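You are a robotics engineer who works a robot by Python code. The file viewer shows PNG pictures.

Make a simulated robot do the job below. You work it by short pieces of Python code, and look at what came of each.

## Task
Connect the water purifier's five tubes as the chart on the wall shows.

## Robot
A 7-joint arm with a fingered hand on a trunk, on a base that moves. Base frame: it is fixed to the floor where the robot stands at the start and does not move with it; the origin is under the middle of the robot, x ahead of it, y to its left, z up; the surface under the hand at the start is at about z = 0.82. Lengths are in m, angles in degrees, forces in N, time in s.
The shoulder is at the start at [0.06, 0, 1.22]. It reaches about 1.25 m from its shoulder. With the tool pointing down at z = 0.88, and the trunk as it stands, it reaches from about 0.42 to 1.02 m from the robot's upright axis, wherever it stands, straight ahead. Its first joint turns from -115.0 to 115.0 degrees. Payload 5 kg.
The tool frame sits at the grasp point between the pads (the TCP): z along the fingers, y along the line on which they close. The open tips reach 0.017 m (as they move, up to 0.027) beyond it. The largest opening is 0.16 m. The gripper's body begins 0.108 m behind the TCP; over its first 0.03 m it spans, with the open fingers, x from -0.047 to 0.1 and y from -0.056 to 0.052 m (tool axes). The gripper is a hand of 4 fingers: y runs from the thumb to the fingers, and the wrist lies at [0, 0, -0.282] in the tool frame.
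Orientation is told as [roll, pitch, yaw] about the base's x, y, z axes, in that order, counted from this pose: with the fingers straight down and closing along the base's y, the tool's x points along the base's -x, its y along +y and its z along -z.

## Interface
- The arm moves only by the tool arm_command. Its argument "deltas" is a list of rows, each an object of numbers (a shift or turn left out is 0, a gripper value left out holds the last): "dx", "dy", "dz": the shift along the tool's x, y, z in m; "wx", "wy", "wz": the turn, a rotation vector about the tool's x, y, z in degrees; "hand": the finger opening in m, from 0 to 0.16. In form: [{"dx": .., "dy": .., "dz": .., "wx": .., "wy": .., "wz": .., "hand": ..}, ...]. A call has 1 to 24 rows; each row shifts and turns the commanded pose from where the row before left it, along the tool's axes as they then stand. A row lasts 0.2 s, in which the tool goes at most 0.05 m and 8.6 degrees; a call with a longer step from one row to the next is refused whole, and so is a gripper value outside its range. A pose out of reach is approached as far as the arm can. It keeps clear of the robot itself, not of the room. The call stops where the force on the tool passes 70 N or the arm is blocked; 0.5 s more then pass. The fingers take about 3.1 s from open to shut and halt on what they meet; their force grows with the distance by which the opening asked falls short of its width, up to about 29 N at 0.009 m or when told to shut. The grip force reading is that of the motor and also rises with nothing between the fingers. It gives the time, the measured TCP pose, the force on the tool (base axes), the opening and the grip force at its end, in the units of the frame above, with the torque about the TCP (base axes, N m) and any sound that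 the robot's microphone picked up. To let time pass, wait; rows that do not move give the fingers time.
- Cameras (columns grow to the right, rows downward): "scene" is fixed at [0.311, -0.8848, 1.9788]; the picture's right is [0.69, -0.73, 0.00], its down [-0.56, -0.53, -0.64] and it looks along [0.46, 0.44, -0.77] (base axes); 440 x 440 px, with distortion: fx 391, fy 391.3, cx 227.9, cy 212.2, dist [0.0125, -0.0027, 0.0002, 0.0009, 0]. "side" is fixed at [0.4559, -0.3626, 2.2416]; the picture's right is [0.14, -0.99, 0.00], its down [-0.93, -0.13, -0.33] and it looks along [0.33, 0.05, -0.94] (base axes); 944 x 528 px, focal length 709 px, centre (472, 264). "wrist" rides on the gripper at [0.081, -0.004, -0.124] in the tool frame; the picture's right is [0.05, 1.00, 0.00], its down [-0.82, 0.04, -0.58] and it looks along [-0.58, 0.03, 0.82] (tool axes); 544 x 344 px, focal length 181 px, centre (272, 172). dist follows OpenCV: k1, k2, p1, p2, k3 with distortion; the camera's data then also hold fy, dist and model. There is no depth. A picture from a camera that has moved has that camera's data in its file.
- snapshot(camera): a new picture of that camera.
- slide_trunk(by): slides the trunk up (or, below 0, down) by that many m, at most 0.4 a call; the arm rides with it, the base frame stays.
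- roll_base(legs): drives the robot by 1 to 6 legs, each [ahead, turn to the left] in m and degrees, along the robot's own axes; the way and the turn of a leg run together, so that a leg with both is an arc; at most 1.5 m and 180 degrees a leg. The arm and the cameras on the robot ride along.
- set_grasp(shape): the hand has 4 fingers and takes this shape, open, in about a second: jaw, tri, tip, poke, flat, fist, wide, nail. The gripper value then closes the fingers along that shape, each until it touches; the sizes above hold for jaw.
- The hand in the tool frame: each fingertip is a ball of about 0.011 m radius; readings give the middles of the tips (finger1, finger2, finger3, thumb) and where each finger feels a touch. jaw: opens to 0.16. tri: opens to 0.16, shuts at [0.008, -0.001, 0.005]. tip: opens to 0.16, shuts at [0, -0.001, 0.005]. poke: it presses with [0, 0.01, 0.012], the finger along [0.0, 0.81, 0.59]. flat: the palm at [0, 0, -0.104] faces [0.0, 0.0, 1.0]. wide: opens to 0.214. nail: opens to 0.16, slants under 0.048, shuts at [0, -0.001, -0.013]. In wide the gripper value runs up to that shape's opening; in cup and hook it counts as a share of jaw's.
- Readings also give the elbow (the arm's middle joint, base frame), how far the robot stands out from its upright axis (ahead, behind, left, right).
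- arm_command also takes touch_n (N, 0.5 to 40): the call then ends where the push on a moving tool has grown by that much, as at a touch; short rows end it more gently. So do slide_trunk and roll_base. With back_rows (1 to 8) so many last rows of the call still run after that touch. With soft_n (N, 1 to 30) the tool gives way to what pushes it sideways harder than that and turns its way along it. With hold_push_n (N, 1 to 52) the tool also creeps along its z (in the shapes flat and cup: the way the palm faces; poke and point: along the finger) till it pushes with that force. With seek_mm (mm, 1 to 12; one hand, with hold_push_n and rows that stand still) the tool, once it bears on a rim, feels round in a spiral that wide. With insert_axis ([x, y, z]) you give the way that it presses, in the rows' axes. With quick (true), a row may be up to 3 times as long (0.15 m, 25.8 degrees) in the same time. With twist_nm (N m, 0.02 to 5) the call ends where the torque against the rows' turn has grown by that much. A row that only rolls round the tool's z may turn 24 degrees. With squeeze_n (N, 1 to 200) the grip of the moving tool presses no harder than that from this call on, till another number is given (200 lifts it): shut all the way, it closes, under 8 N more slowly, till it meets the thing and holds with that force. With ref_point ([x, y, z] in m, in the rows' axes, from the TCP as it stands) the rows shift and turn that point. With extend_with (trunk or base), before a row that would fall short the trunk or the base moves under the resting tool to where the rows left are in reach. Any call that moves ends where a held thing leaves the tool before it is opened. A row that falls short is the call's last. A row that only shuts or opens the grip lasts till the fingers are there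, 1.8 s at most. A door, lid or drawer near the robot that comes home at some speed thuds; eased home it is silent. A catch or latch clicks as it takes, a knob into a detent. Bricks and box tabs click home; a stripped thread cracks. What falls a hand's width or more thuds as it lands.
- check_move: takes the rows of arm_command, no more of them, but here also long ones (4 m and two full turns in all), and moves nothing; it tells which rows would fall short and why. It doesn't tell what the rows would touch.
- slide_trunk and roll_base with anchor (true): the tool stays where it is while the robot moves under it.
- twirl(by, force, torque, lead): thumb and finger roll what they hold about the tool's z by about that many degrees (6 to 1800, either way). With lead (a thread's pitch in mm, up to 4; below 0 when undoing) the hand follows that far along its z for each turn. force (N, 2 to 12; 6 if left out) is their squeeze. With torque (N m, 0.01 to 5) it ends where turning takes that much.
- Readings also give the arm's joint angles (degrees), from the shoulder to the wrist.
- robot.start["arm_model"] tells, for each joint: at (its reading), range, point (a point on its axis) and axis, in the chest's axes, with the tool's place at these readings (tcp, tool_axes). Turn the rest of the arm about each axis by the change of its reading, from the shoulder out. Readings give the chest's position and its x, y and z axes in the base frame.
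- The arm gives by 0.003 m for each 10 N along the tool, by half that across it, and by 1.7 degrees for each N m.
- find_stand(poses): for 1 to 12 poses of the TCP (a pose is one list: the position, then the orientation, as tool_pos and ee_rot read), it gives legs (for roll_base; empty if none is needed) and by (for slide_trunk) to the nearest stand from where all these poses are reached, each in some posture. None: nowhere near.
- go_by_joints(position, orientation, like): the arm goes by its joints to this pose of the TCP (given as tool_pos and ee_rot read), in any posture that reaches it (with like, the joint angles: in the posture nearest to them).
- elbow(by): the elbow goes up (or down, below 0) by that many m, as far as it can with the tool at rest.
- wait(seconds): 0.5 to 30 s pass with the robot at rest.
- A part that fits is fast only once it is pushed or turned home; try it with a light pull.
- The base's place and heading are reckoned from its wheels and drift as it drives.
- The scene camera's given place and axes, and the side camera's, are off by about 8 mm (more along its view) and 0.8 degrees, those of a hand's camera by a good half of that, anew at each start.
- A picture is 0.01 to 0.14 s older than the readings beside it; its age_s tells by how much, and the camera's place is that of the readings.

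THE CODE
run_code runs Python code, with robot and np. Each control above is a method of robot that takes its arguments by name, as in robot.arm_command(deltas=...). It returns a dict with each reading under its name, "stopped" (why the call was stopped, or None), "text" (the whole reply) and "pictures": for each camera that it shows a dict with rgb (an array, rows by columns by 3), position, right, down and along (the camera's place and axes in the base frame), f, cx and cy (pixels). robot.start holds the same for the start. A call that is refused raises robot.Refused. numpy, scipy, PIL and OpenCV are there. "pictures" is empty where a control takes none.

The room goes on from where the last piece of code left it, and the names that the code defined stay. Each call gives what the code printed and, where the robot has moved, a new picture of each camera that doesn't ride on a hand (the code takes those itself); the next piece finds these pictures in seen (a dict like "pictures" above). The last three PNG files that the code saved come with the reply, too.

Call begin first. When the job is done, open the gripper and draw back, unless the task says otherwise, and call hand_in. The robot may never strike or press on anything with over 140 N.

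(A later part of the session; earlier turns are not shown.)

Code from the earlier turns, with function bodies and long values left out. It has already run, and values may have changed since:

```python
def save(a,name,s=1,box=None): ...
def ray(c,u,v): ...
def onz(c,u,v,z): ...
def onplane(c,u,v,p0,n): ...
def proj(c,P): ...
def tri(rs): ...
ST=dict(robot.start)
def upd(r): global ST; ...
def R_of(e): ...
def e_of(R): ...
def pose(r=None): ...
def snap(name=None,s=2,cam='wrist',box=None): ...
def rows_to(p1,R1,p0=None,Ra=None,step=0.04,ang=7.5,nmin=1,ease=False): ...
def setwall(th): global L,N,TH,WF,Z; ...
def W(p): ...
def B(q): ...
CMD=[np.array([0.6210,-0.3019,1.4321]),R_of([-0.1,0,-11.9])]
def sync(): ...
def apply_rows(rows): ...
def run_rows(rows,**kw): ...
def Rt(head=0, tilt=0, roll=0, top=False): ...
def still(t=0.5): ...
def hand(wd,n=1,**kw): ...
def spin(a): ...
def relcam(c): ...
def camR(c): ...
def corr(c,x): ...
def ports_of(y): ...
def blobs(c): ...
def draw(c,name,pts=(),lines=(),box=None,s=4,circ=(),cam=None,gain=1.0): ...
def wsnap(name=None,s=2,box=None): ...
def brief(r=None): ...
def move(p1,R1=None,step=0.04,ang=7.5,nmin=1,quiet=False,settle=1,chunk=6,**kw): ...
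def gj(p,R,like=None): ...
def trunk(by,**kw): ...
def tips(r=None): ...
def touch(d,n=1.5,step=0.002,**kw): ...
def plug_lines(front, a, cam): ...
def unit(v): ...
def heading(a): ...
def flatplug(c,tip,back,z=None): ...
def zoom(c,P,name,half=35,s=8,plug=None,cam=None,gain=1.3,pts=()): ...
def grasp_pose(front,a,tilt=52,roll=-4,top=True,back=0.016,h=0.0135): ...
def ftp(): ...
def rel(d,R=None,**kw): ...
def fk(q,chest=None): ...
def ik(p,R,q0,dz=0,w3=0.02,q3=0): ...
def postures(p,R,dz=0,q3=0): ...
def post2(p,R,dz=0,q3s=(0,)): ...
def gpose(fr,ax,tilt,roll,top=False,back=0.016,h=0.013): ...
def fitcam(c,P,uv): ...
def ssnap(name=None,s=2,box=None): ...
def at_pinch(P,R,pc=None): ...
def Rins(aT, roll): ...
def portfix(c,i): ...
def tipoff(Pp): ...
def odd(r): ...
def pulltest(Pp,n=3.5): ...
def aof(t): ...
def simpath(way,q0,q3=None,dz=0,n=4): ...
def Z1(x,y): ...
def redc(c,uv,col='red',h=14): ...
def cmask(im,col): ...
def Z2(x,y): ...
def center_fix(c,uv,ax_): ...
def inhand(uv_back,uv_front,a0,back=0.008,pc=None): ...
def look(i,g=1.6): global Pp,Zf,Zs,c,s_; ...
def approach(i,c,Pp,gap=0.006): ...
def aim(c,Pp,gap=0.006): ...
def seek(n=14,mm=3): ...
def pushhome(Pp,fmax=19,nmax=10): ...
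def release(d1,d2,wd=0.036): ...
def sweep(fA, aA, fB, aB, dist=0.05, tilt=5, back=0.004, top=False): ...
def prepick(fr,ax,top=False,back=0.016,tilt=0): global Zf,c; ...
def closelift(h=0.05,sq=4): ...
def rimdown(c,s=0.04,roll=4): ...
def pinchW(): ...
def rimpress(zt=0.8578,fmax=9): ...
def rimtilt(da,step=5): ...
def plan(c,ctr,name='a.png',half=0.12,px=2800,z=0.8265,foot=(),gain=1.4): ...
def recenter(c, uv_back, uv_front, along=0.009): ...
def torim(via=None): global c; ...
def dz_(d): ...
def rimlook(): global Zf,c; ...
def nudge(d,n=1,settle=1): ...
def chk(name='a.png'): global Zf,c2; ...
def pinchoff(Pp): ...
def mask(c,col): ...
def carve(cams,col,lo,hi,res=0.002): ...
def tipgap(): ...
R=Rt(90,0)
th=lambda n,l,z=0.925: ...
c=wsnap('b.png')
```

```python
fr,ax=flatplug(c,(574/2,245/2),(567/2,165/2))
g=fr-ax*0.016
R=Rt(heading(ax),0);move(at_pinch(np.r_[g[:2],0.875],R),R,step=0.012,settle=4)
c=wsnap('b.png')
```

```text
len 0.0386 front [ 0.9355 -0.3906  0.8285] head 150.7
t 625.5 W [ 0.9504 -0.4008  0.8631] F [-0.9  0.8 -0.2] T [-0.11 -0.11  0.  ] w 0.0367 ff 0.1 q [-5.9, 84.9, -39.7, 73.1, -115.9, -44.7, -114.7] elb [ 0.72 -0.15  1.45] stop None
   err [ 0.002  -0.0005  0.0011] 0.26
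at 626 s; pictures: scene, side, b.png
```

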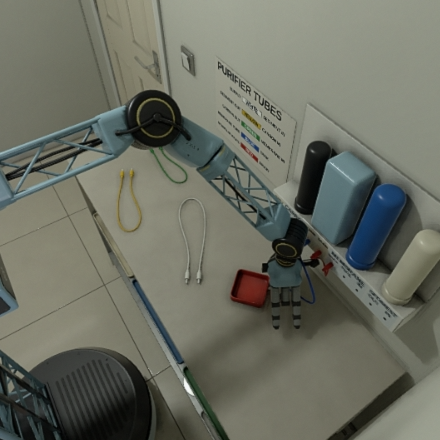

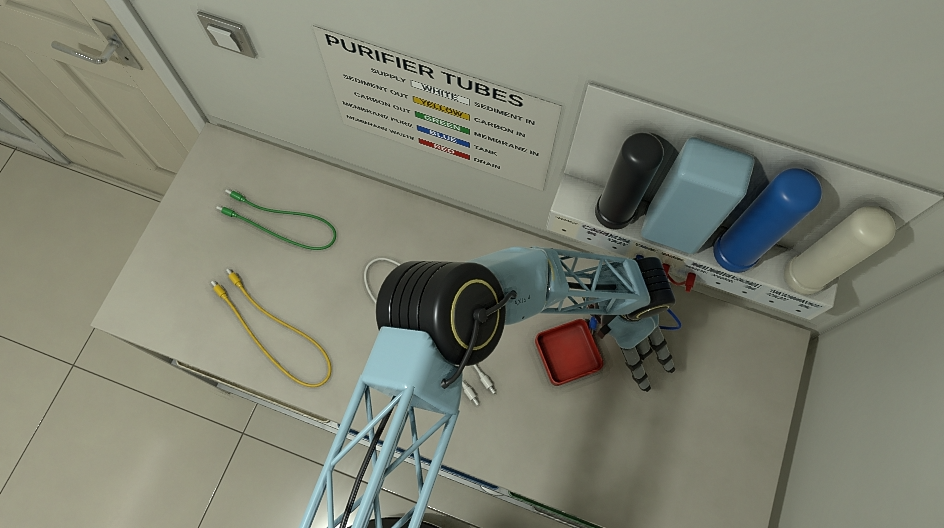

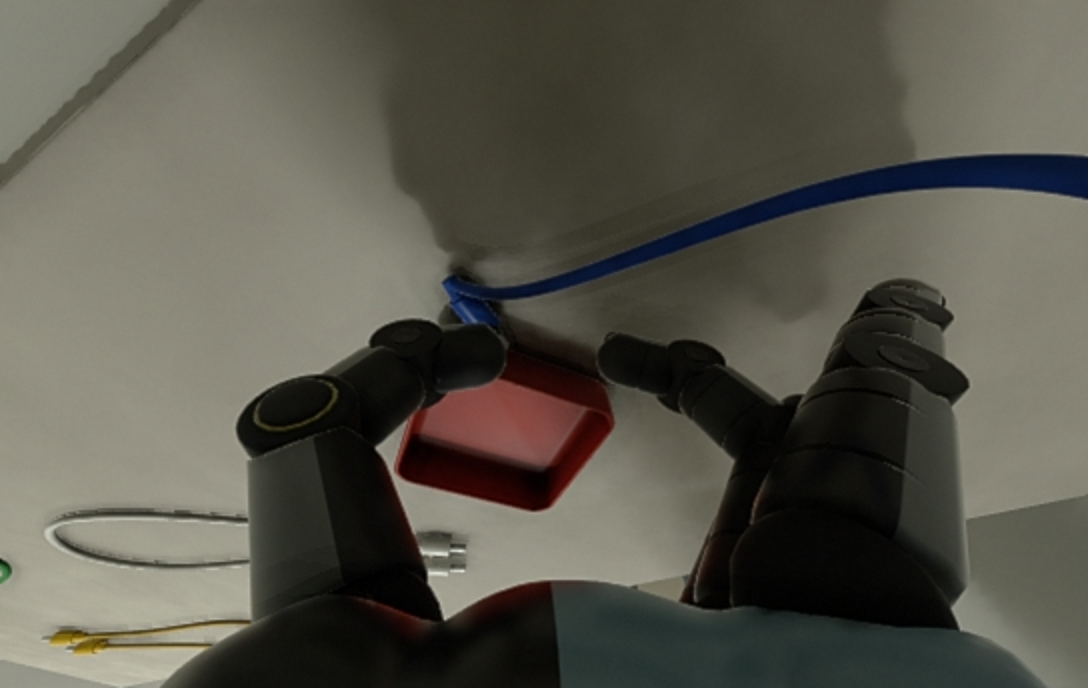

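```python
hand(0.085,2)
c=wsnap('b.png');PF=plan(c,(0.95,-0.38),half=0.09,px=4000,gain=2.0);ftp();print(tips().round(4))
```

```text
w 0.0851 ff 0.0 [[0.0308, 0.1226, -0.0141], [0.0009, 0.0535, 0.0052], [-0.0303, 0.1198, -0.0097], [0.0001, -0.0558, 0.004]] None
[[ 0.9169 -0.5227  0.8775]
 [ 0.925  -0.4479  0.858 ]
 [ 0.8651 -0.4902  0.8729]
 [ 0.9781 -0.3523  0.859 ]]
at 628 s; pictures: scene, side, b.png, a.png
```

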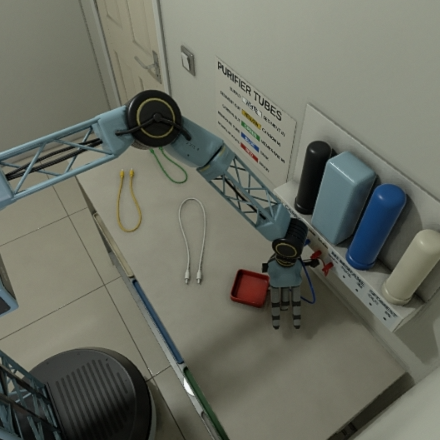

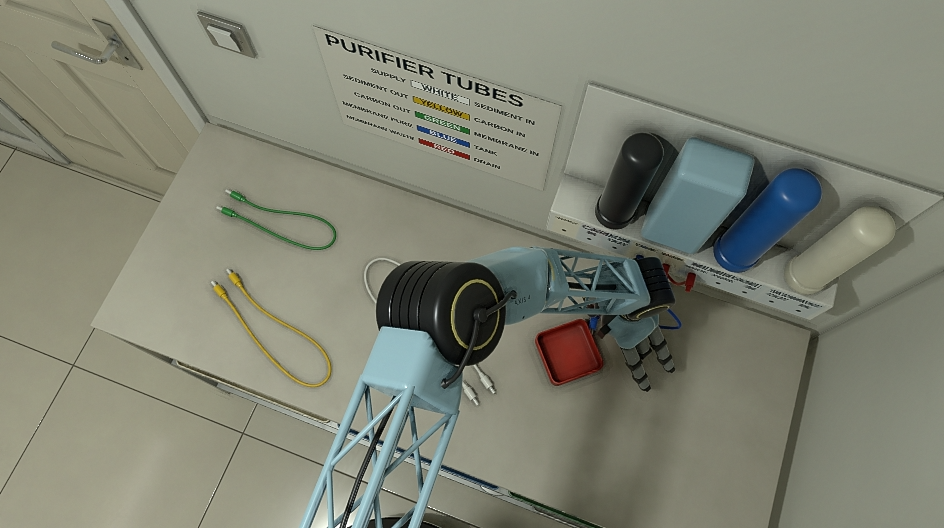

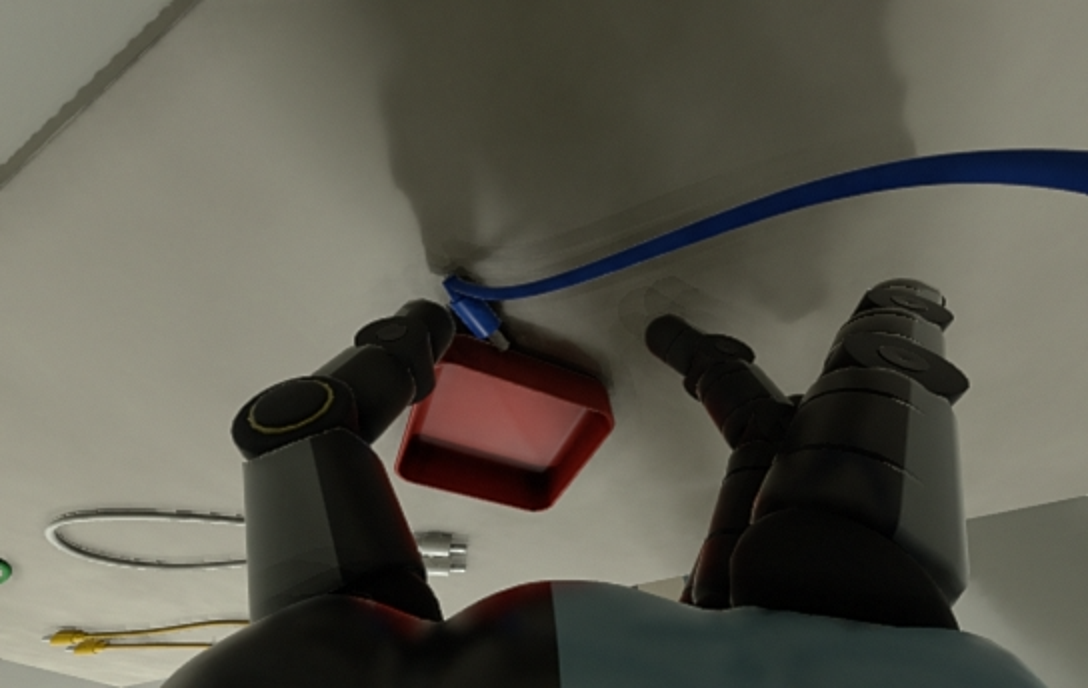

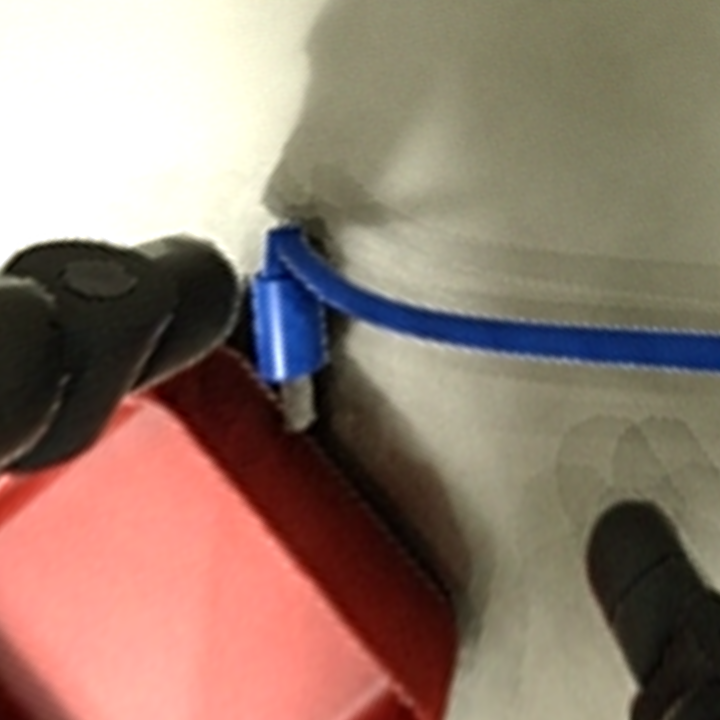

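```python
move(CMD[0]+B([-0.002,0.015,0]),step=0.006,quiet=True,settle=2)
c=wsnap();PF=plan(c,(0.95,-0.38),name='c.png',half=0.09,px=4000,gain=2.0);print(tips().round(4))
r=touch(-Z*0.024,2.0,step=0.002);print(r['stopped'],tips().round(4),r.get('touch'))
c=wsnap('b.png');PF=plan(c,(0.95,-0.38),half=0.09,px=4000,gain=2.0)
```

```text
[[ 0.9133 -0.5079  0.8758]
 [ 0.9213 -0.4331  0.8564]
 [ 0.8615 -0.4754  0.8712]
 [ 0.9744 -0.3375  0.8576]]
None [[ 0.915  -0.5079  0.8527]
 [ 0.923  -0.433   0.8335]
 [ 0.8632 -0.4754  0.8485]
 [ 0.9761 -0.3375  0.8347]] [None, [0.0024, 0.0545, 0.0185], None, None]
at 633 s; pictures: scene, side, c.png, b.png, a.png
```

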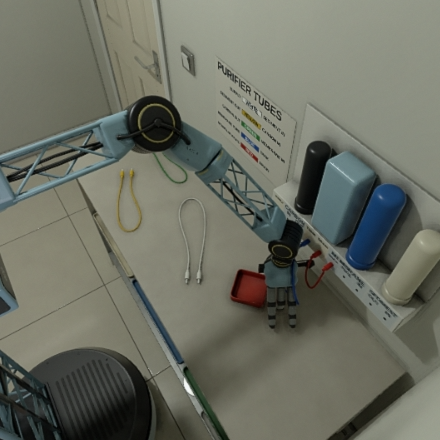

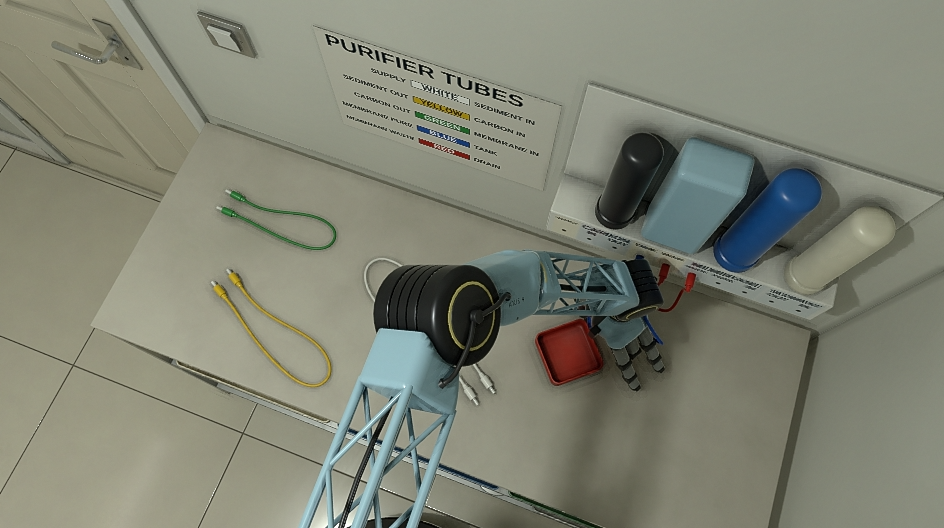

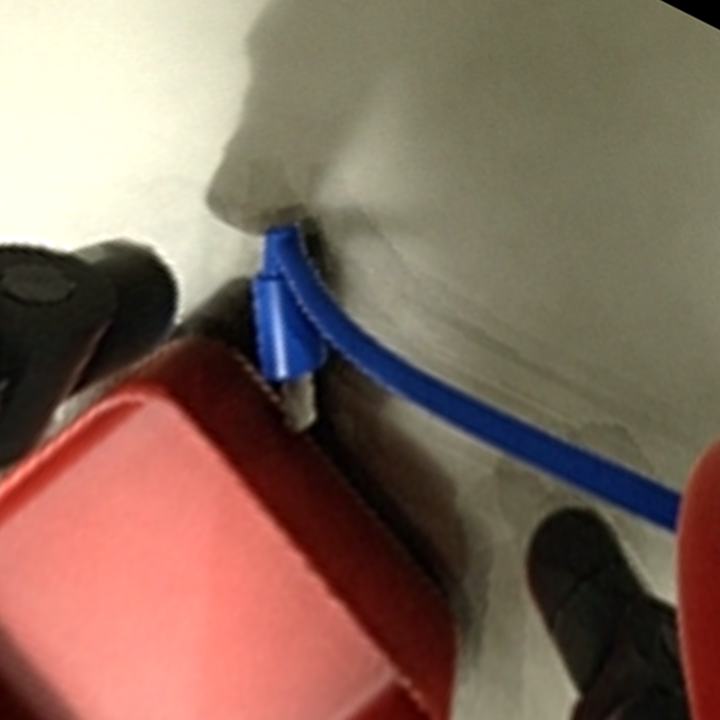

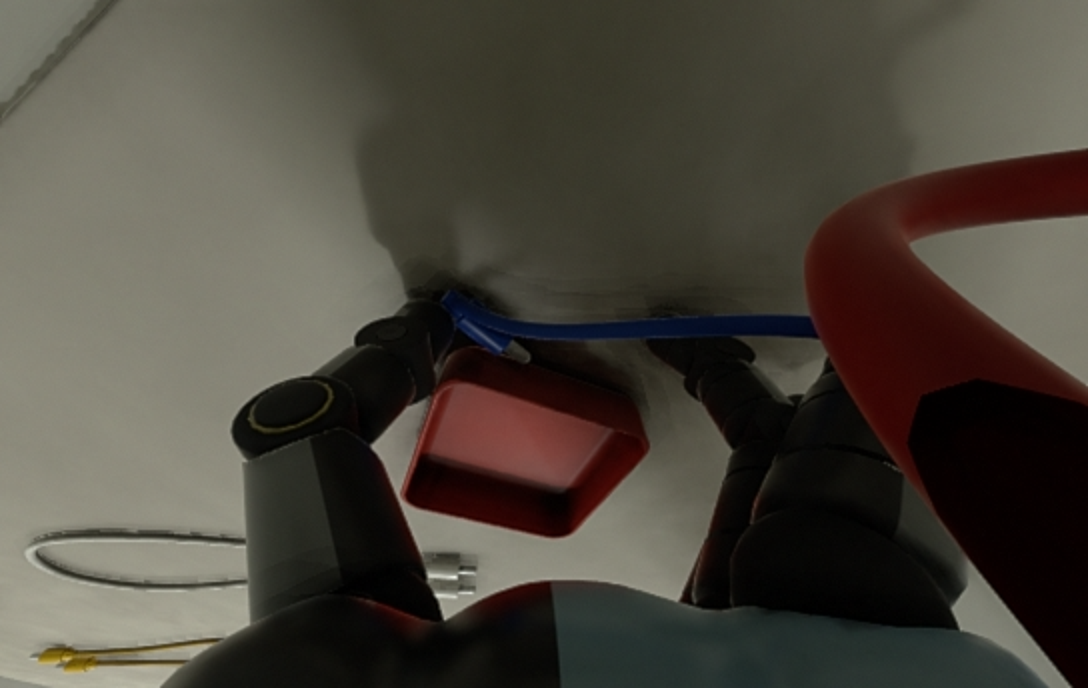

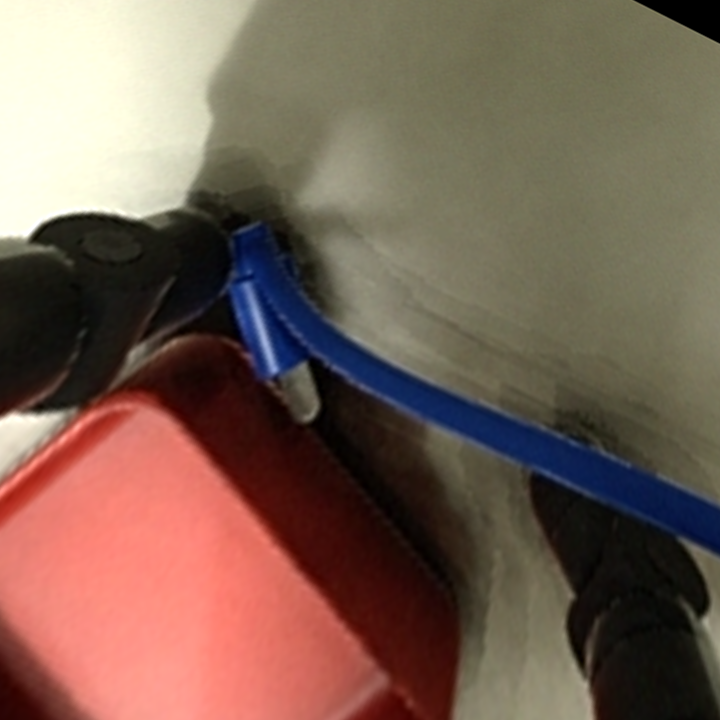

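```python
dz_(0.001)
for d in ([-0.007,-0.008,0],[-0.005,-0.014,0]):
    r=touch(B(d),2.5,step=0.002);print(r['stopped'],tips()[3].round(4),r.get('touch'))
c=wsnap('b.png');PF=plan(c,(0.95,-0.38),half=0.09,px=4000,gain=2.0)
```

```text
None [ 0.9666 -0.3446  0.8341] None
None [ 0.9622 -0.3573  0.8355] None
at 637 s; pictures: scene, side, b.png, a.png
```

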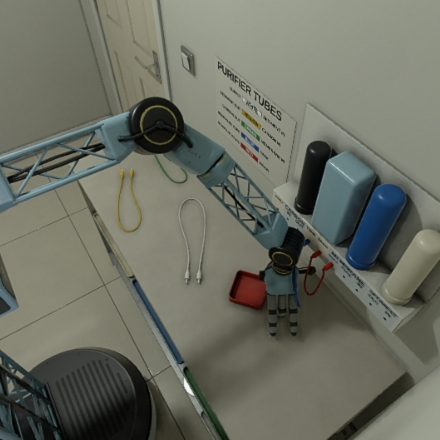

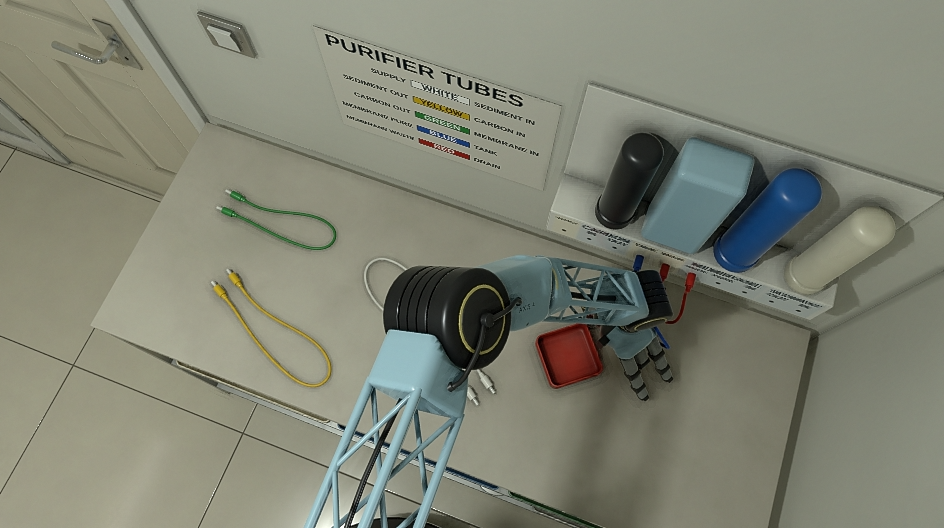

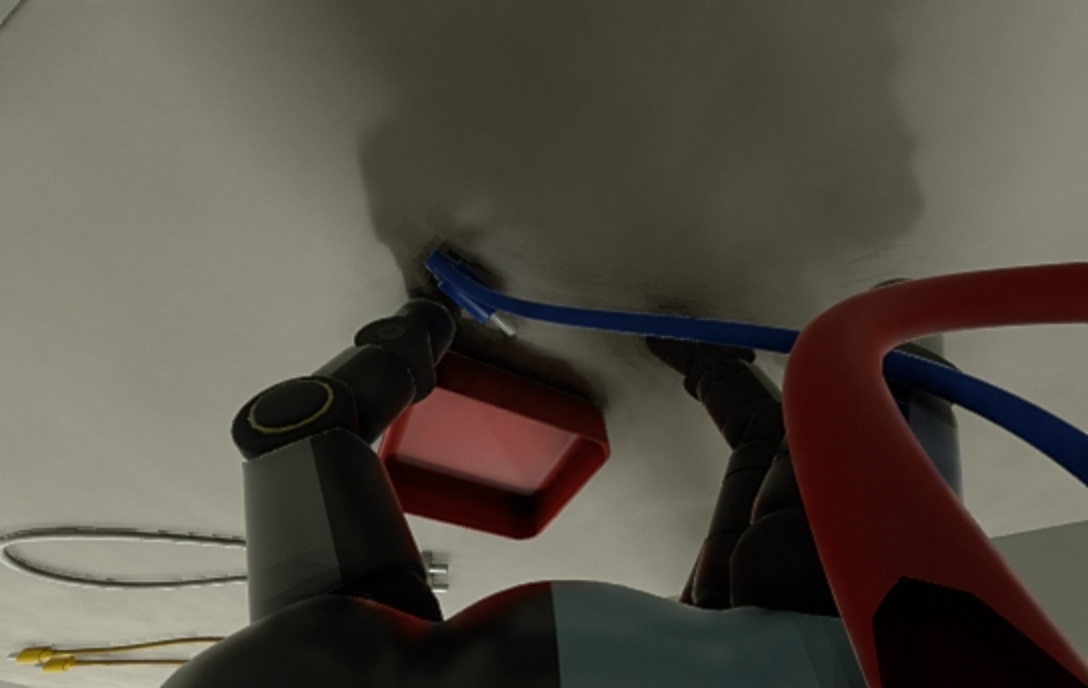

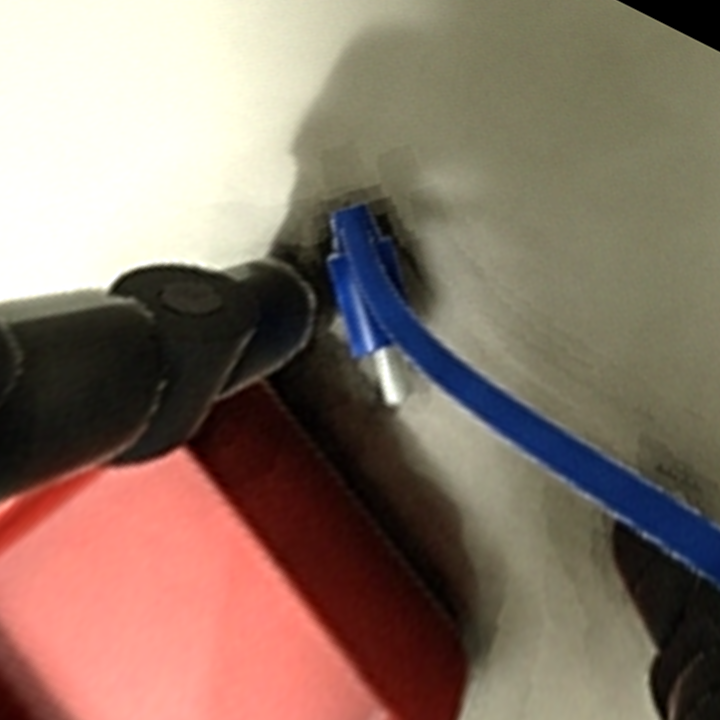

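```python
def about(ptool,Pw,R,**kw): return move(B(Pw)-R@np.array(ptool),R,**kw)
tht=np.array(ST['fingertips'][3])
about(tht,[0.966,-0.368,0.8355],Rt(165,-4),step=0.003,ang=2,settle=3);print(tips().round(4),ST.get('touch'))
c=wsnap('b.png');PF=plan(c,(0.95,-0.40),half=0.09,px=4000,gain=2.0)
```

```text
t 639.0 W [ 0.953  -0.4207  0.8396] F [ 0.4  1.3 -0.2] T [-0.04 -0.03 -0.01] w 0.0851 ff 0.0 q [-2.5, 84.9, -35.5, 73.4, -114.3, -38.1, -133.7] elb [ 0.72 -0.17  1.45] stop None
   err [0.0018 0.0011 0.0001] 0.15
[[ 0.9502 -0.5469  0.8559]
 [ 0.9405 -0.4728  0.8345]
 [ 0.8923 -0.5286  0.8471]
 [ 0.9677 -0.3669  0.8356]] None
at 639 s; pictures: scene, side, b.png, a.png
```

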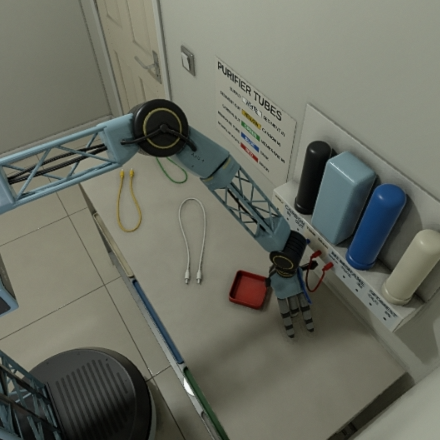

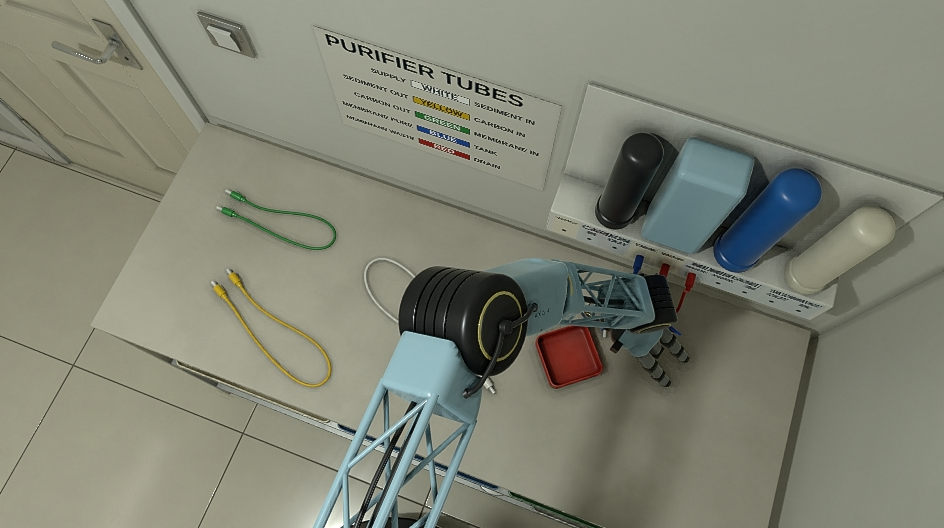

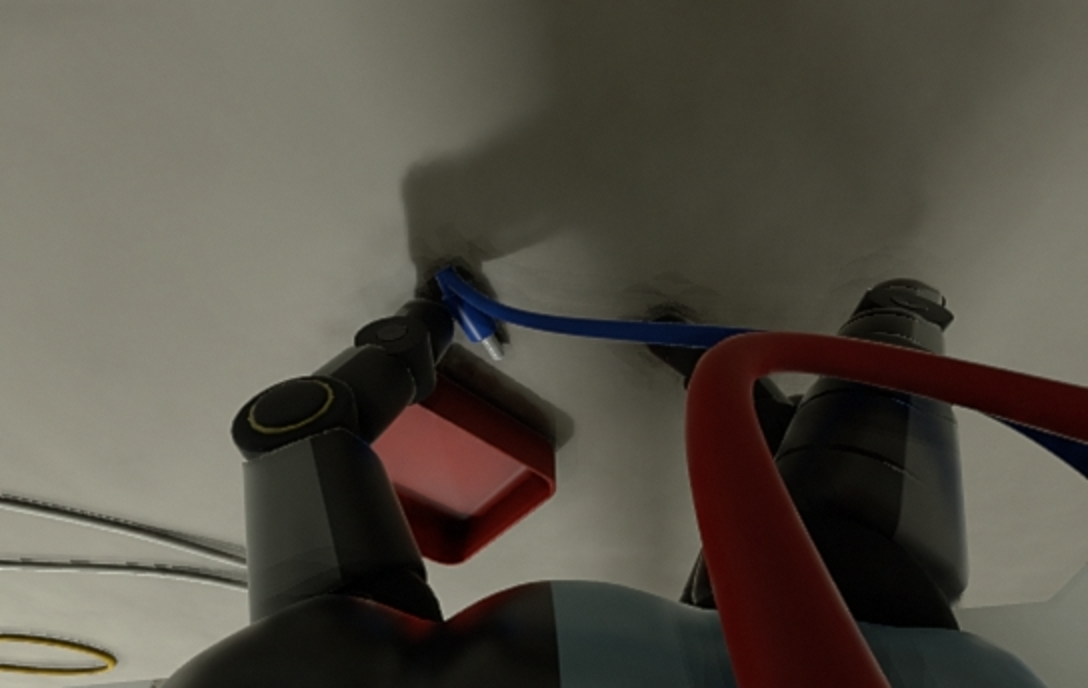

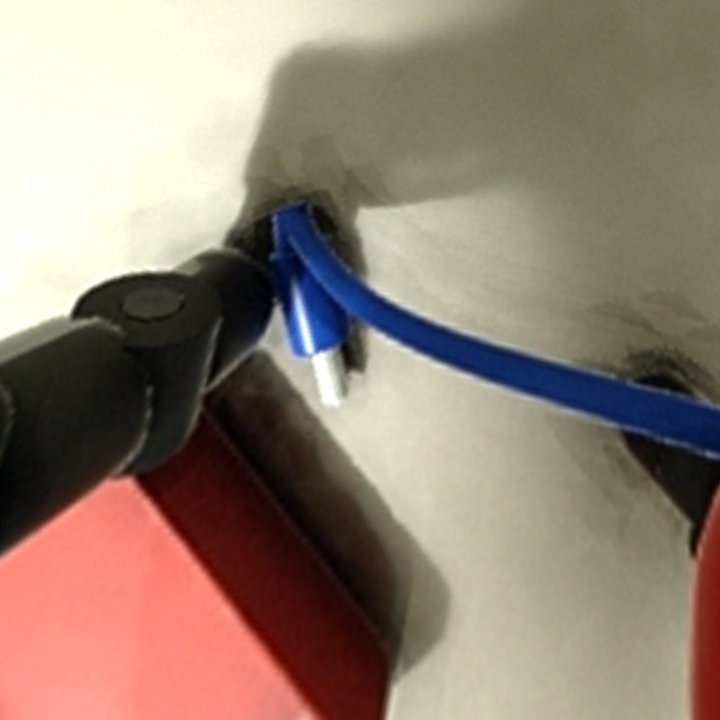

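```python
ws=[0.075,0.066,0.058,0.05,0.044,0.038,0.03]
for k,w_ in enumerate(ws):
    f=(k+1)/len(ws)
    hand(w_,0)
    tht=np.array(ST['fingertips'][3])
    about(tht,[0.966-0.003*f,-0.368-0.028*f,0.8355],Rt(165+12*f,-4-2*f),step=0.006,quiet=True,settle=1)
    print(w_,tht,tips()[3].round(4),tips()[:,2].round(4),W(ST['wrist_force']).round(1),ST.get('touch'))
    if np.linalg.norm(ST['wrist_force'])>6: break
c=wsnap('b.png');PF=plan(c,(0.95,-0.40),half=0.09,px=4000,gain=2.0)
```

```text
0.075 [-0.0004 -0.0499  0.0044] [ 0.9669 -0.3716  0.8365] [0.8554 0.8351 0.8507 0.8365] [-1.  -0.  -0.3] None
0.066 [ 0.0002 -0.0451  0.0013] [ 0.9672 -0.3757  0.8378] [0.8511 0.835  0.85   0.8378] [-1.   0.5  1.4] [None, None, None, [0.0063, -0.0374, 0.0078]]
0.058 [-0.0003 -0.039  -0.006 ] [ 0.9658 -0.3767  0.8349] [0.8473 0.8338 0.8424 0.8349] [0.6 0.  0.1] [None, None, None, [0.002, -0.0385, 0.004]]
0.05 [ 0.0002 -0.0376 -0.0121] [ 0.9661 -0.3849  0.8353] [0.8402 0.8342 0.8319 0.8353] [-0.3  0.6  0.3] None
0.044 [ 0.0004 -0.0349 -0.0127] [ 0.9664 -0.3873  0.8353] [0.8403 0.8342 0.8349 0.8353] [-0.7  0.2  0. ] None
0.038 [ 0.0005 -0.0326 -0.0131] [ 0.9635 -0.3939  0.838 ] [0.84   0.8335 0.8341 0.838 ] [-0.3  0.4  0.2] None
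0.03 [ 0.0008 -0.0276 -0.0131] [ 0.9638 -0.3954  0.8353] [0.8406 0.8332 0.8337 0.8353] [-0.6 -0.7  1. ] None
at 654 s; pictures: scene, side, b.png, a.png
```

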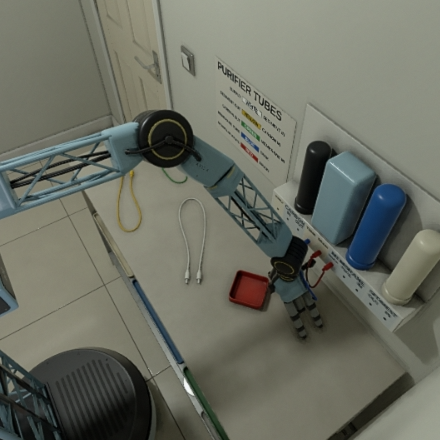

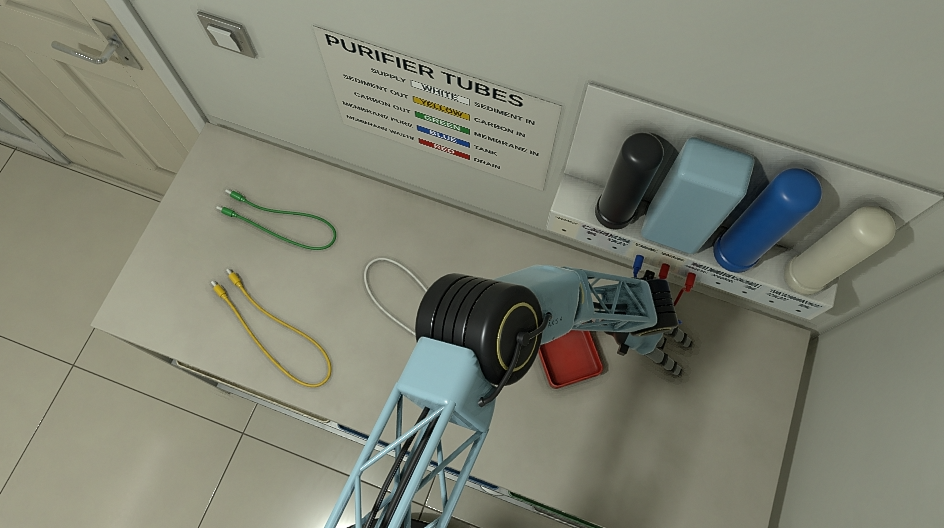

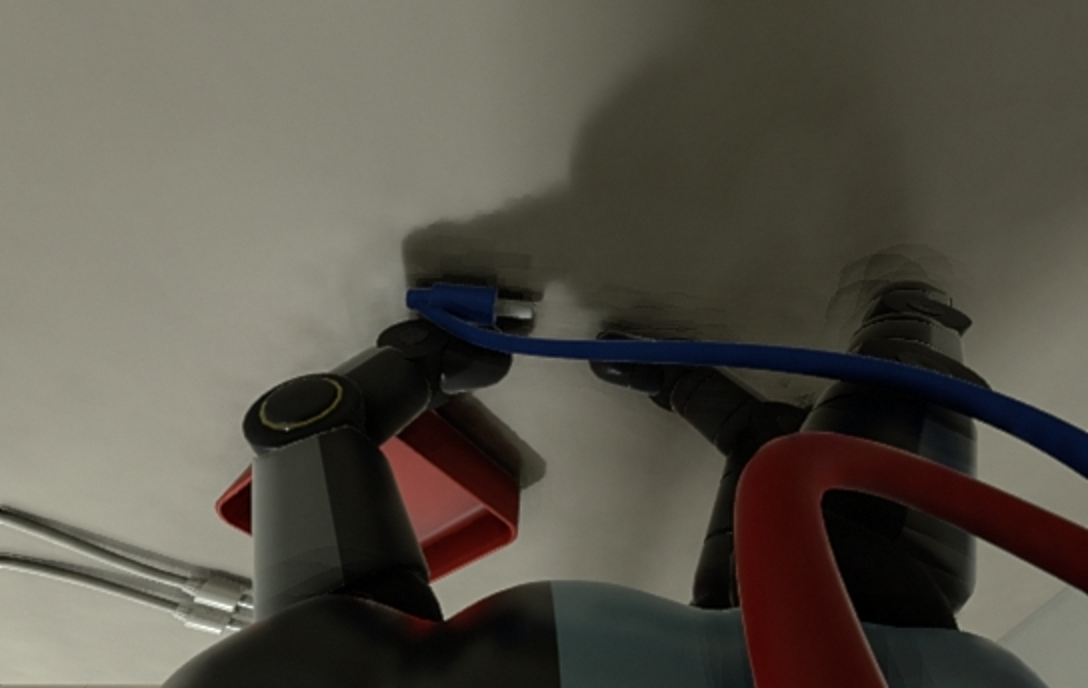

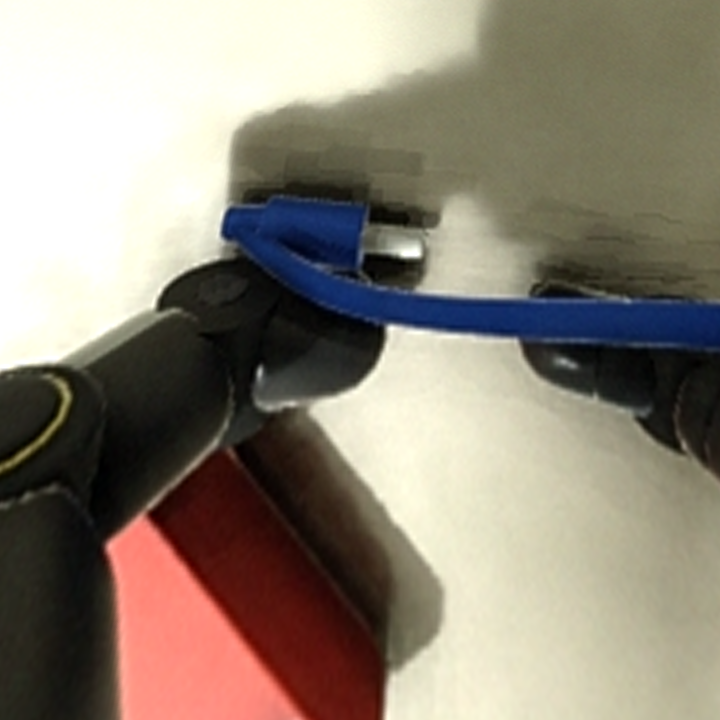

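```python
hand(0.046,0)
tht=np.array(ST['fingertips'][3]);R=Rt(175,-6)
about(tht,[0.966,-0.360,0.8355],R,step=0.004,quiet=True,settle=2);print(tips().round(4),W(ST['wrist_force']).round(1),ST.get('touch'))
c=wsnap();PF=plan(c,(0.97,-0.39),name='c.png',half=0.08,px=4000,gain=2.0)
r=touch(B([0.016,0.004,0]),3,step=0.002);print(r['stopped'],tips().round(4),W(ST['wrist_force']).round(1),ST.get('touch'))
still(0.5)
c=wsnap('b.png');PF=plan(c,(0.97,-0.39),half=0.08,px=4000,gain=2.0)
```

```text
[[ 0.9814 -0.5218  0.8416]
 [ 0.9602 -0.4268  0.8329]
 [ 0.9231 -0.517   0.8346]
 [ 0.9659 -0.36    0.8363]] [ 0.5 -0.7 -0.1] None
None [[ 0.9979 -0.519   0.8418]
 [ 0.9768 -0.4239  0.8334]
 [ 0.9396 -0.5141  0.8347]
 [ 0.9825 -0.3572  0.837 ]] [-1.2 -0.  -1. ] None
at 660 s; pictures: scene, side, c.png, b.png, a.png
```

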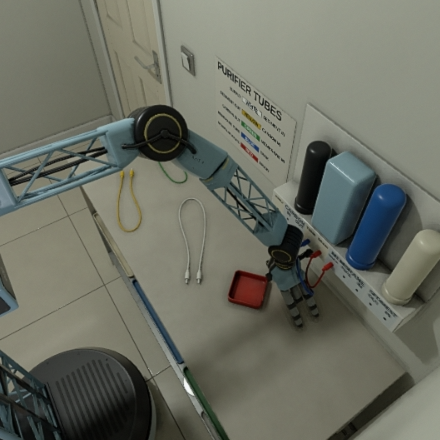

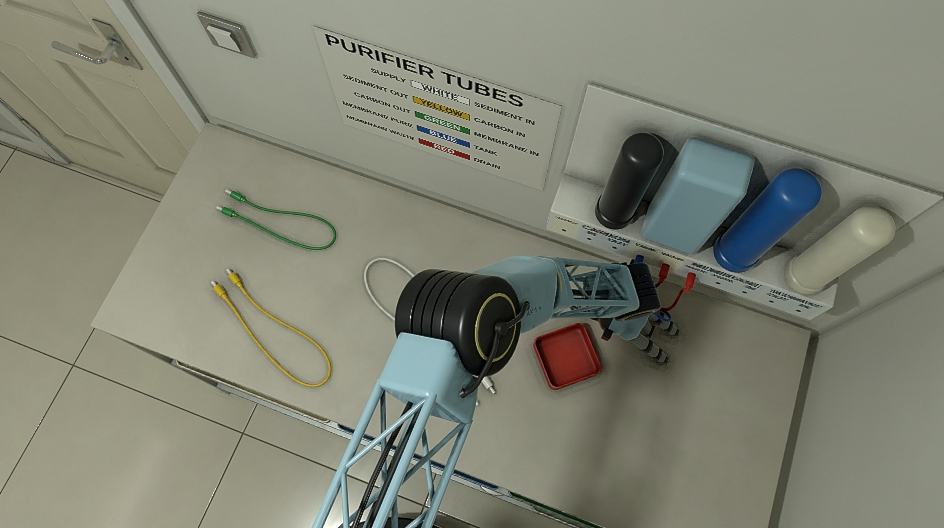

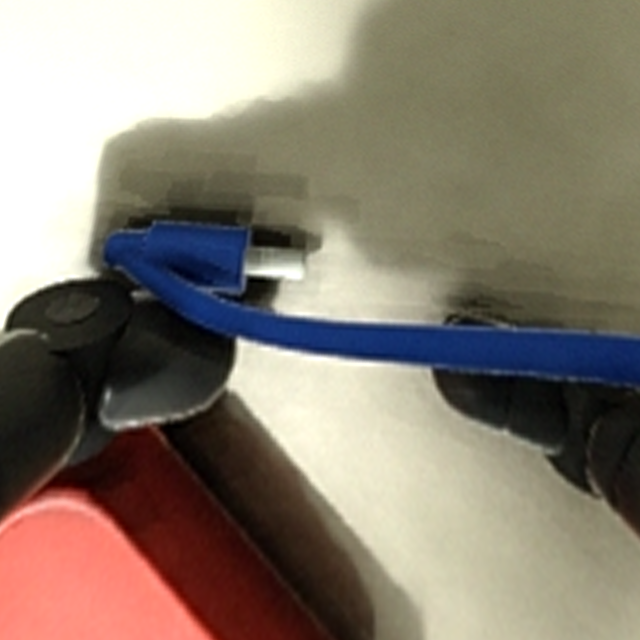

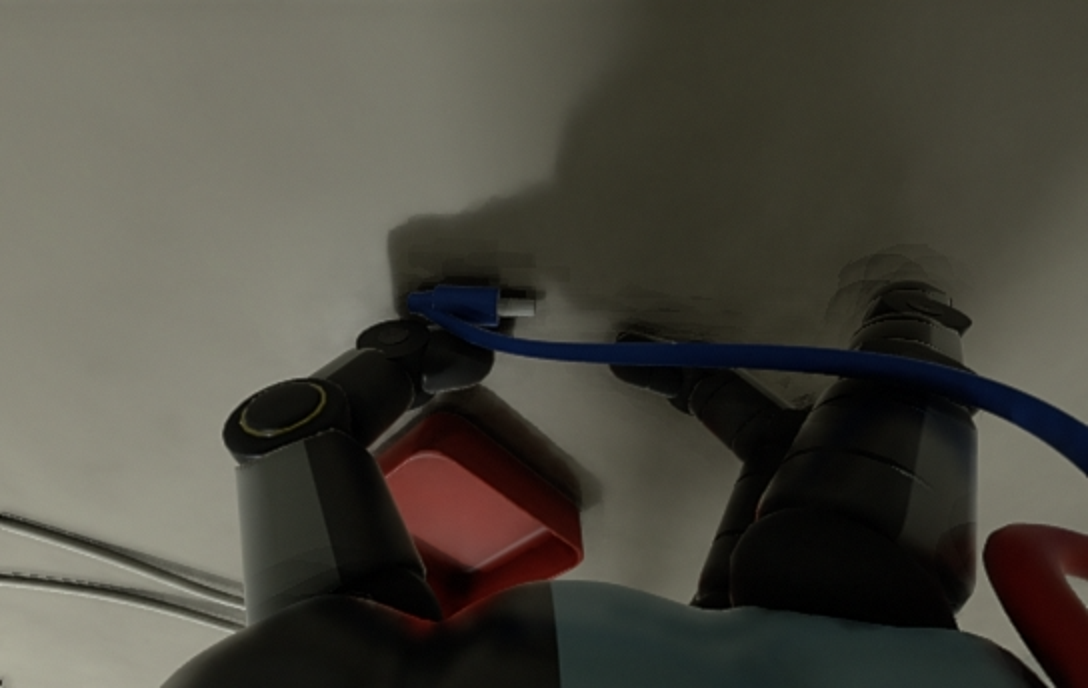

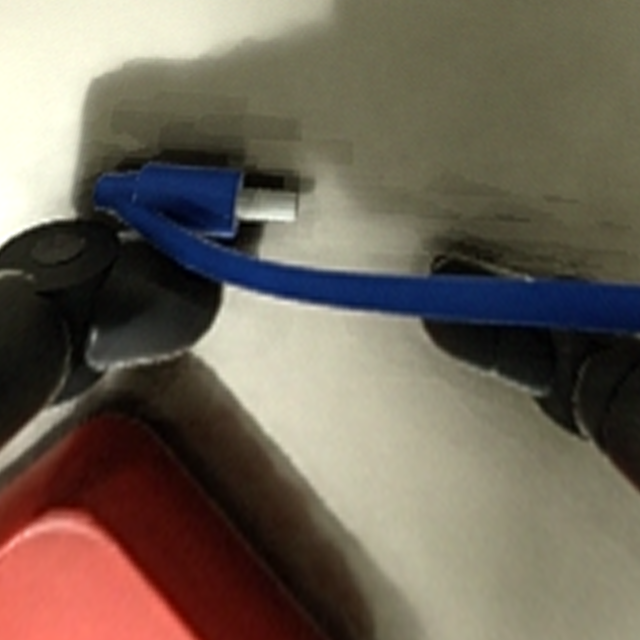

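```python
tht=np.array(ST['fingertips'][3])
about(tht,[0.988,-0.352,0.839],Rt(135,-10,3),step=0.004,ang=3,quiet=True,settle=3);print(tips().round(4),W(ST['wrist_force']).round(1),ST.get('touch'));brief()
c=wsnap('b.png');PF=plan(c,(0.97,-0.39),half=0.08,px=4000,gain=2.0)
```

```text
[[ 0.8961 -0.4845  0.8541]
 [ 0.9417 -0.3994  0.839 ]
 [ 0.8549 -0.4438  0.8432]
 [ 0.9892 -0.352   0.8392]] [ 0.5  0.9 -0.3] None
t 663.3 W [ 0.9659 -0.3785  0.827 ] F [ 0.5  0.9 -0.3] T [-0.01 -0.    0.02] w 0.047 ff 0.2 q [-13.2, 89.0, -42.4, 74.7, -110.0, -34.7, -97.1] elb [ 0.72 -0.09  1.42] stop None
at 664 s; pictures: scene, side, b.png, a.png
```

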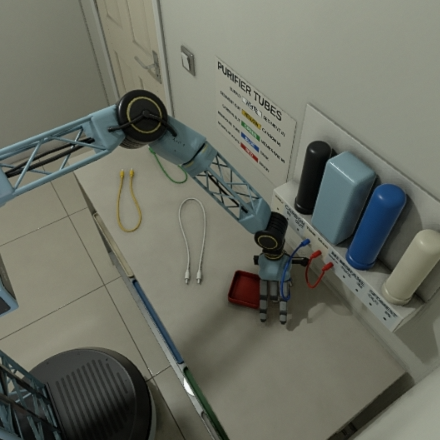

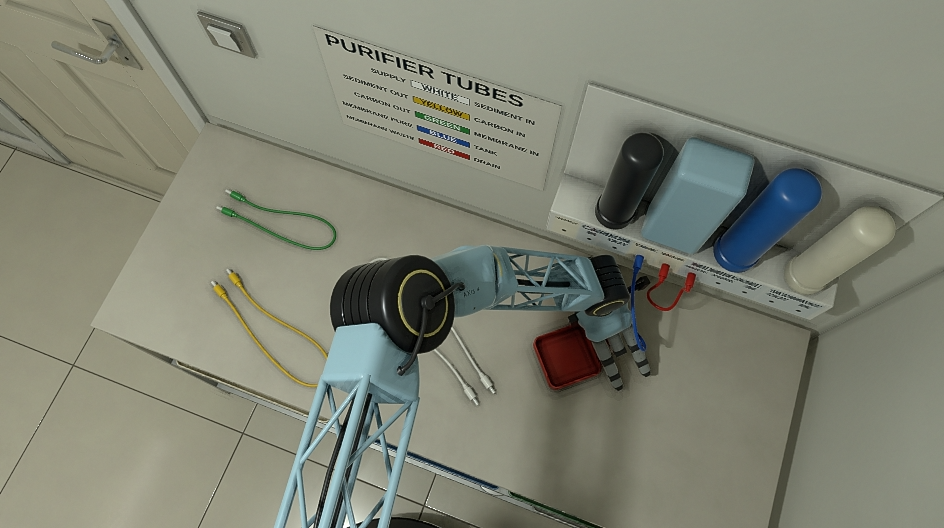

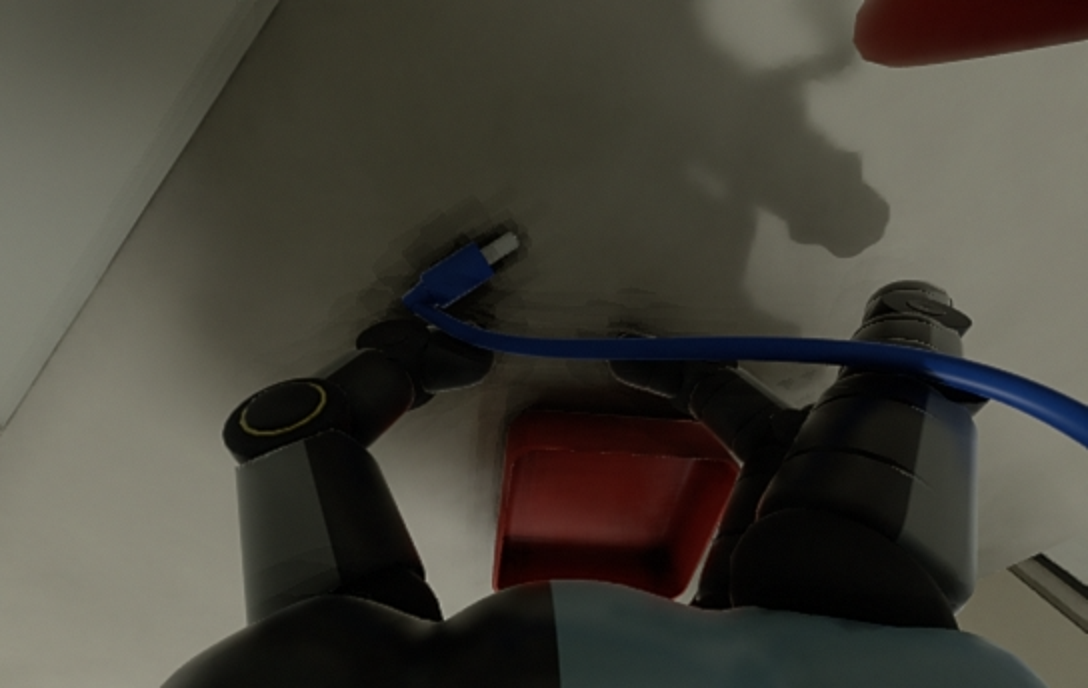

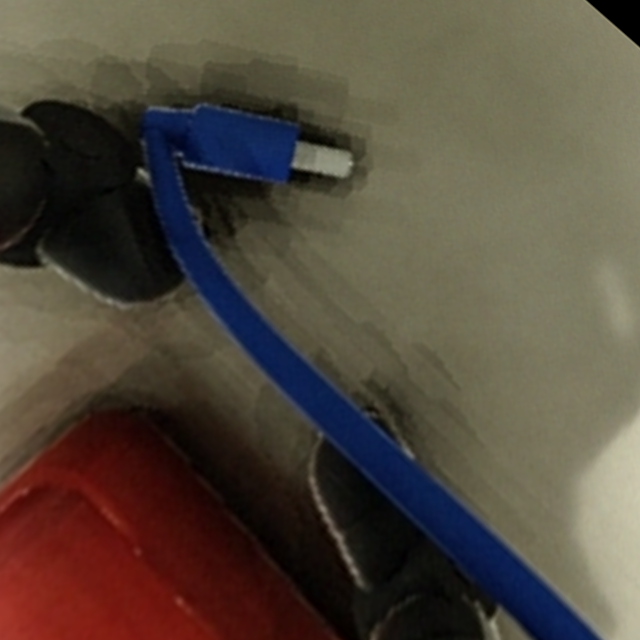

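```python
move(CMD[0]+Z*0.04,step=0.008,quiet=True,settle=3)
c=wsnap('a.png')
move(B([0.90,-0.31,0.885]),Rt(130,-10,3),step=0.008,settle=5)
c=wsnap('b.png')
```

```text
t 669.2 W [ 0.8999 -0.31    0.8845] F [ 0.  -0.2 -0.2] T [-0.    0.01  0.01] w 0.047 ff 0.0 q [-21.4, 79.3, -40.1, 92.7, -105.8, -30.2, -98.5] elb [ 0.69 -0.01  1.51] stop None
   err [-0.0001 -0.     -0.0005] 0.14
at 669 s; pictures: scene, side, a.png, b.png
```

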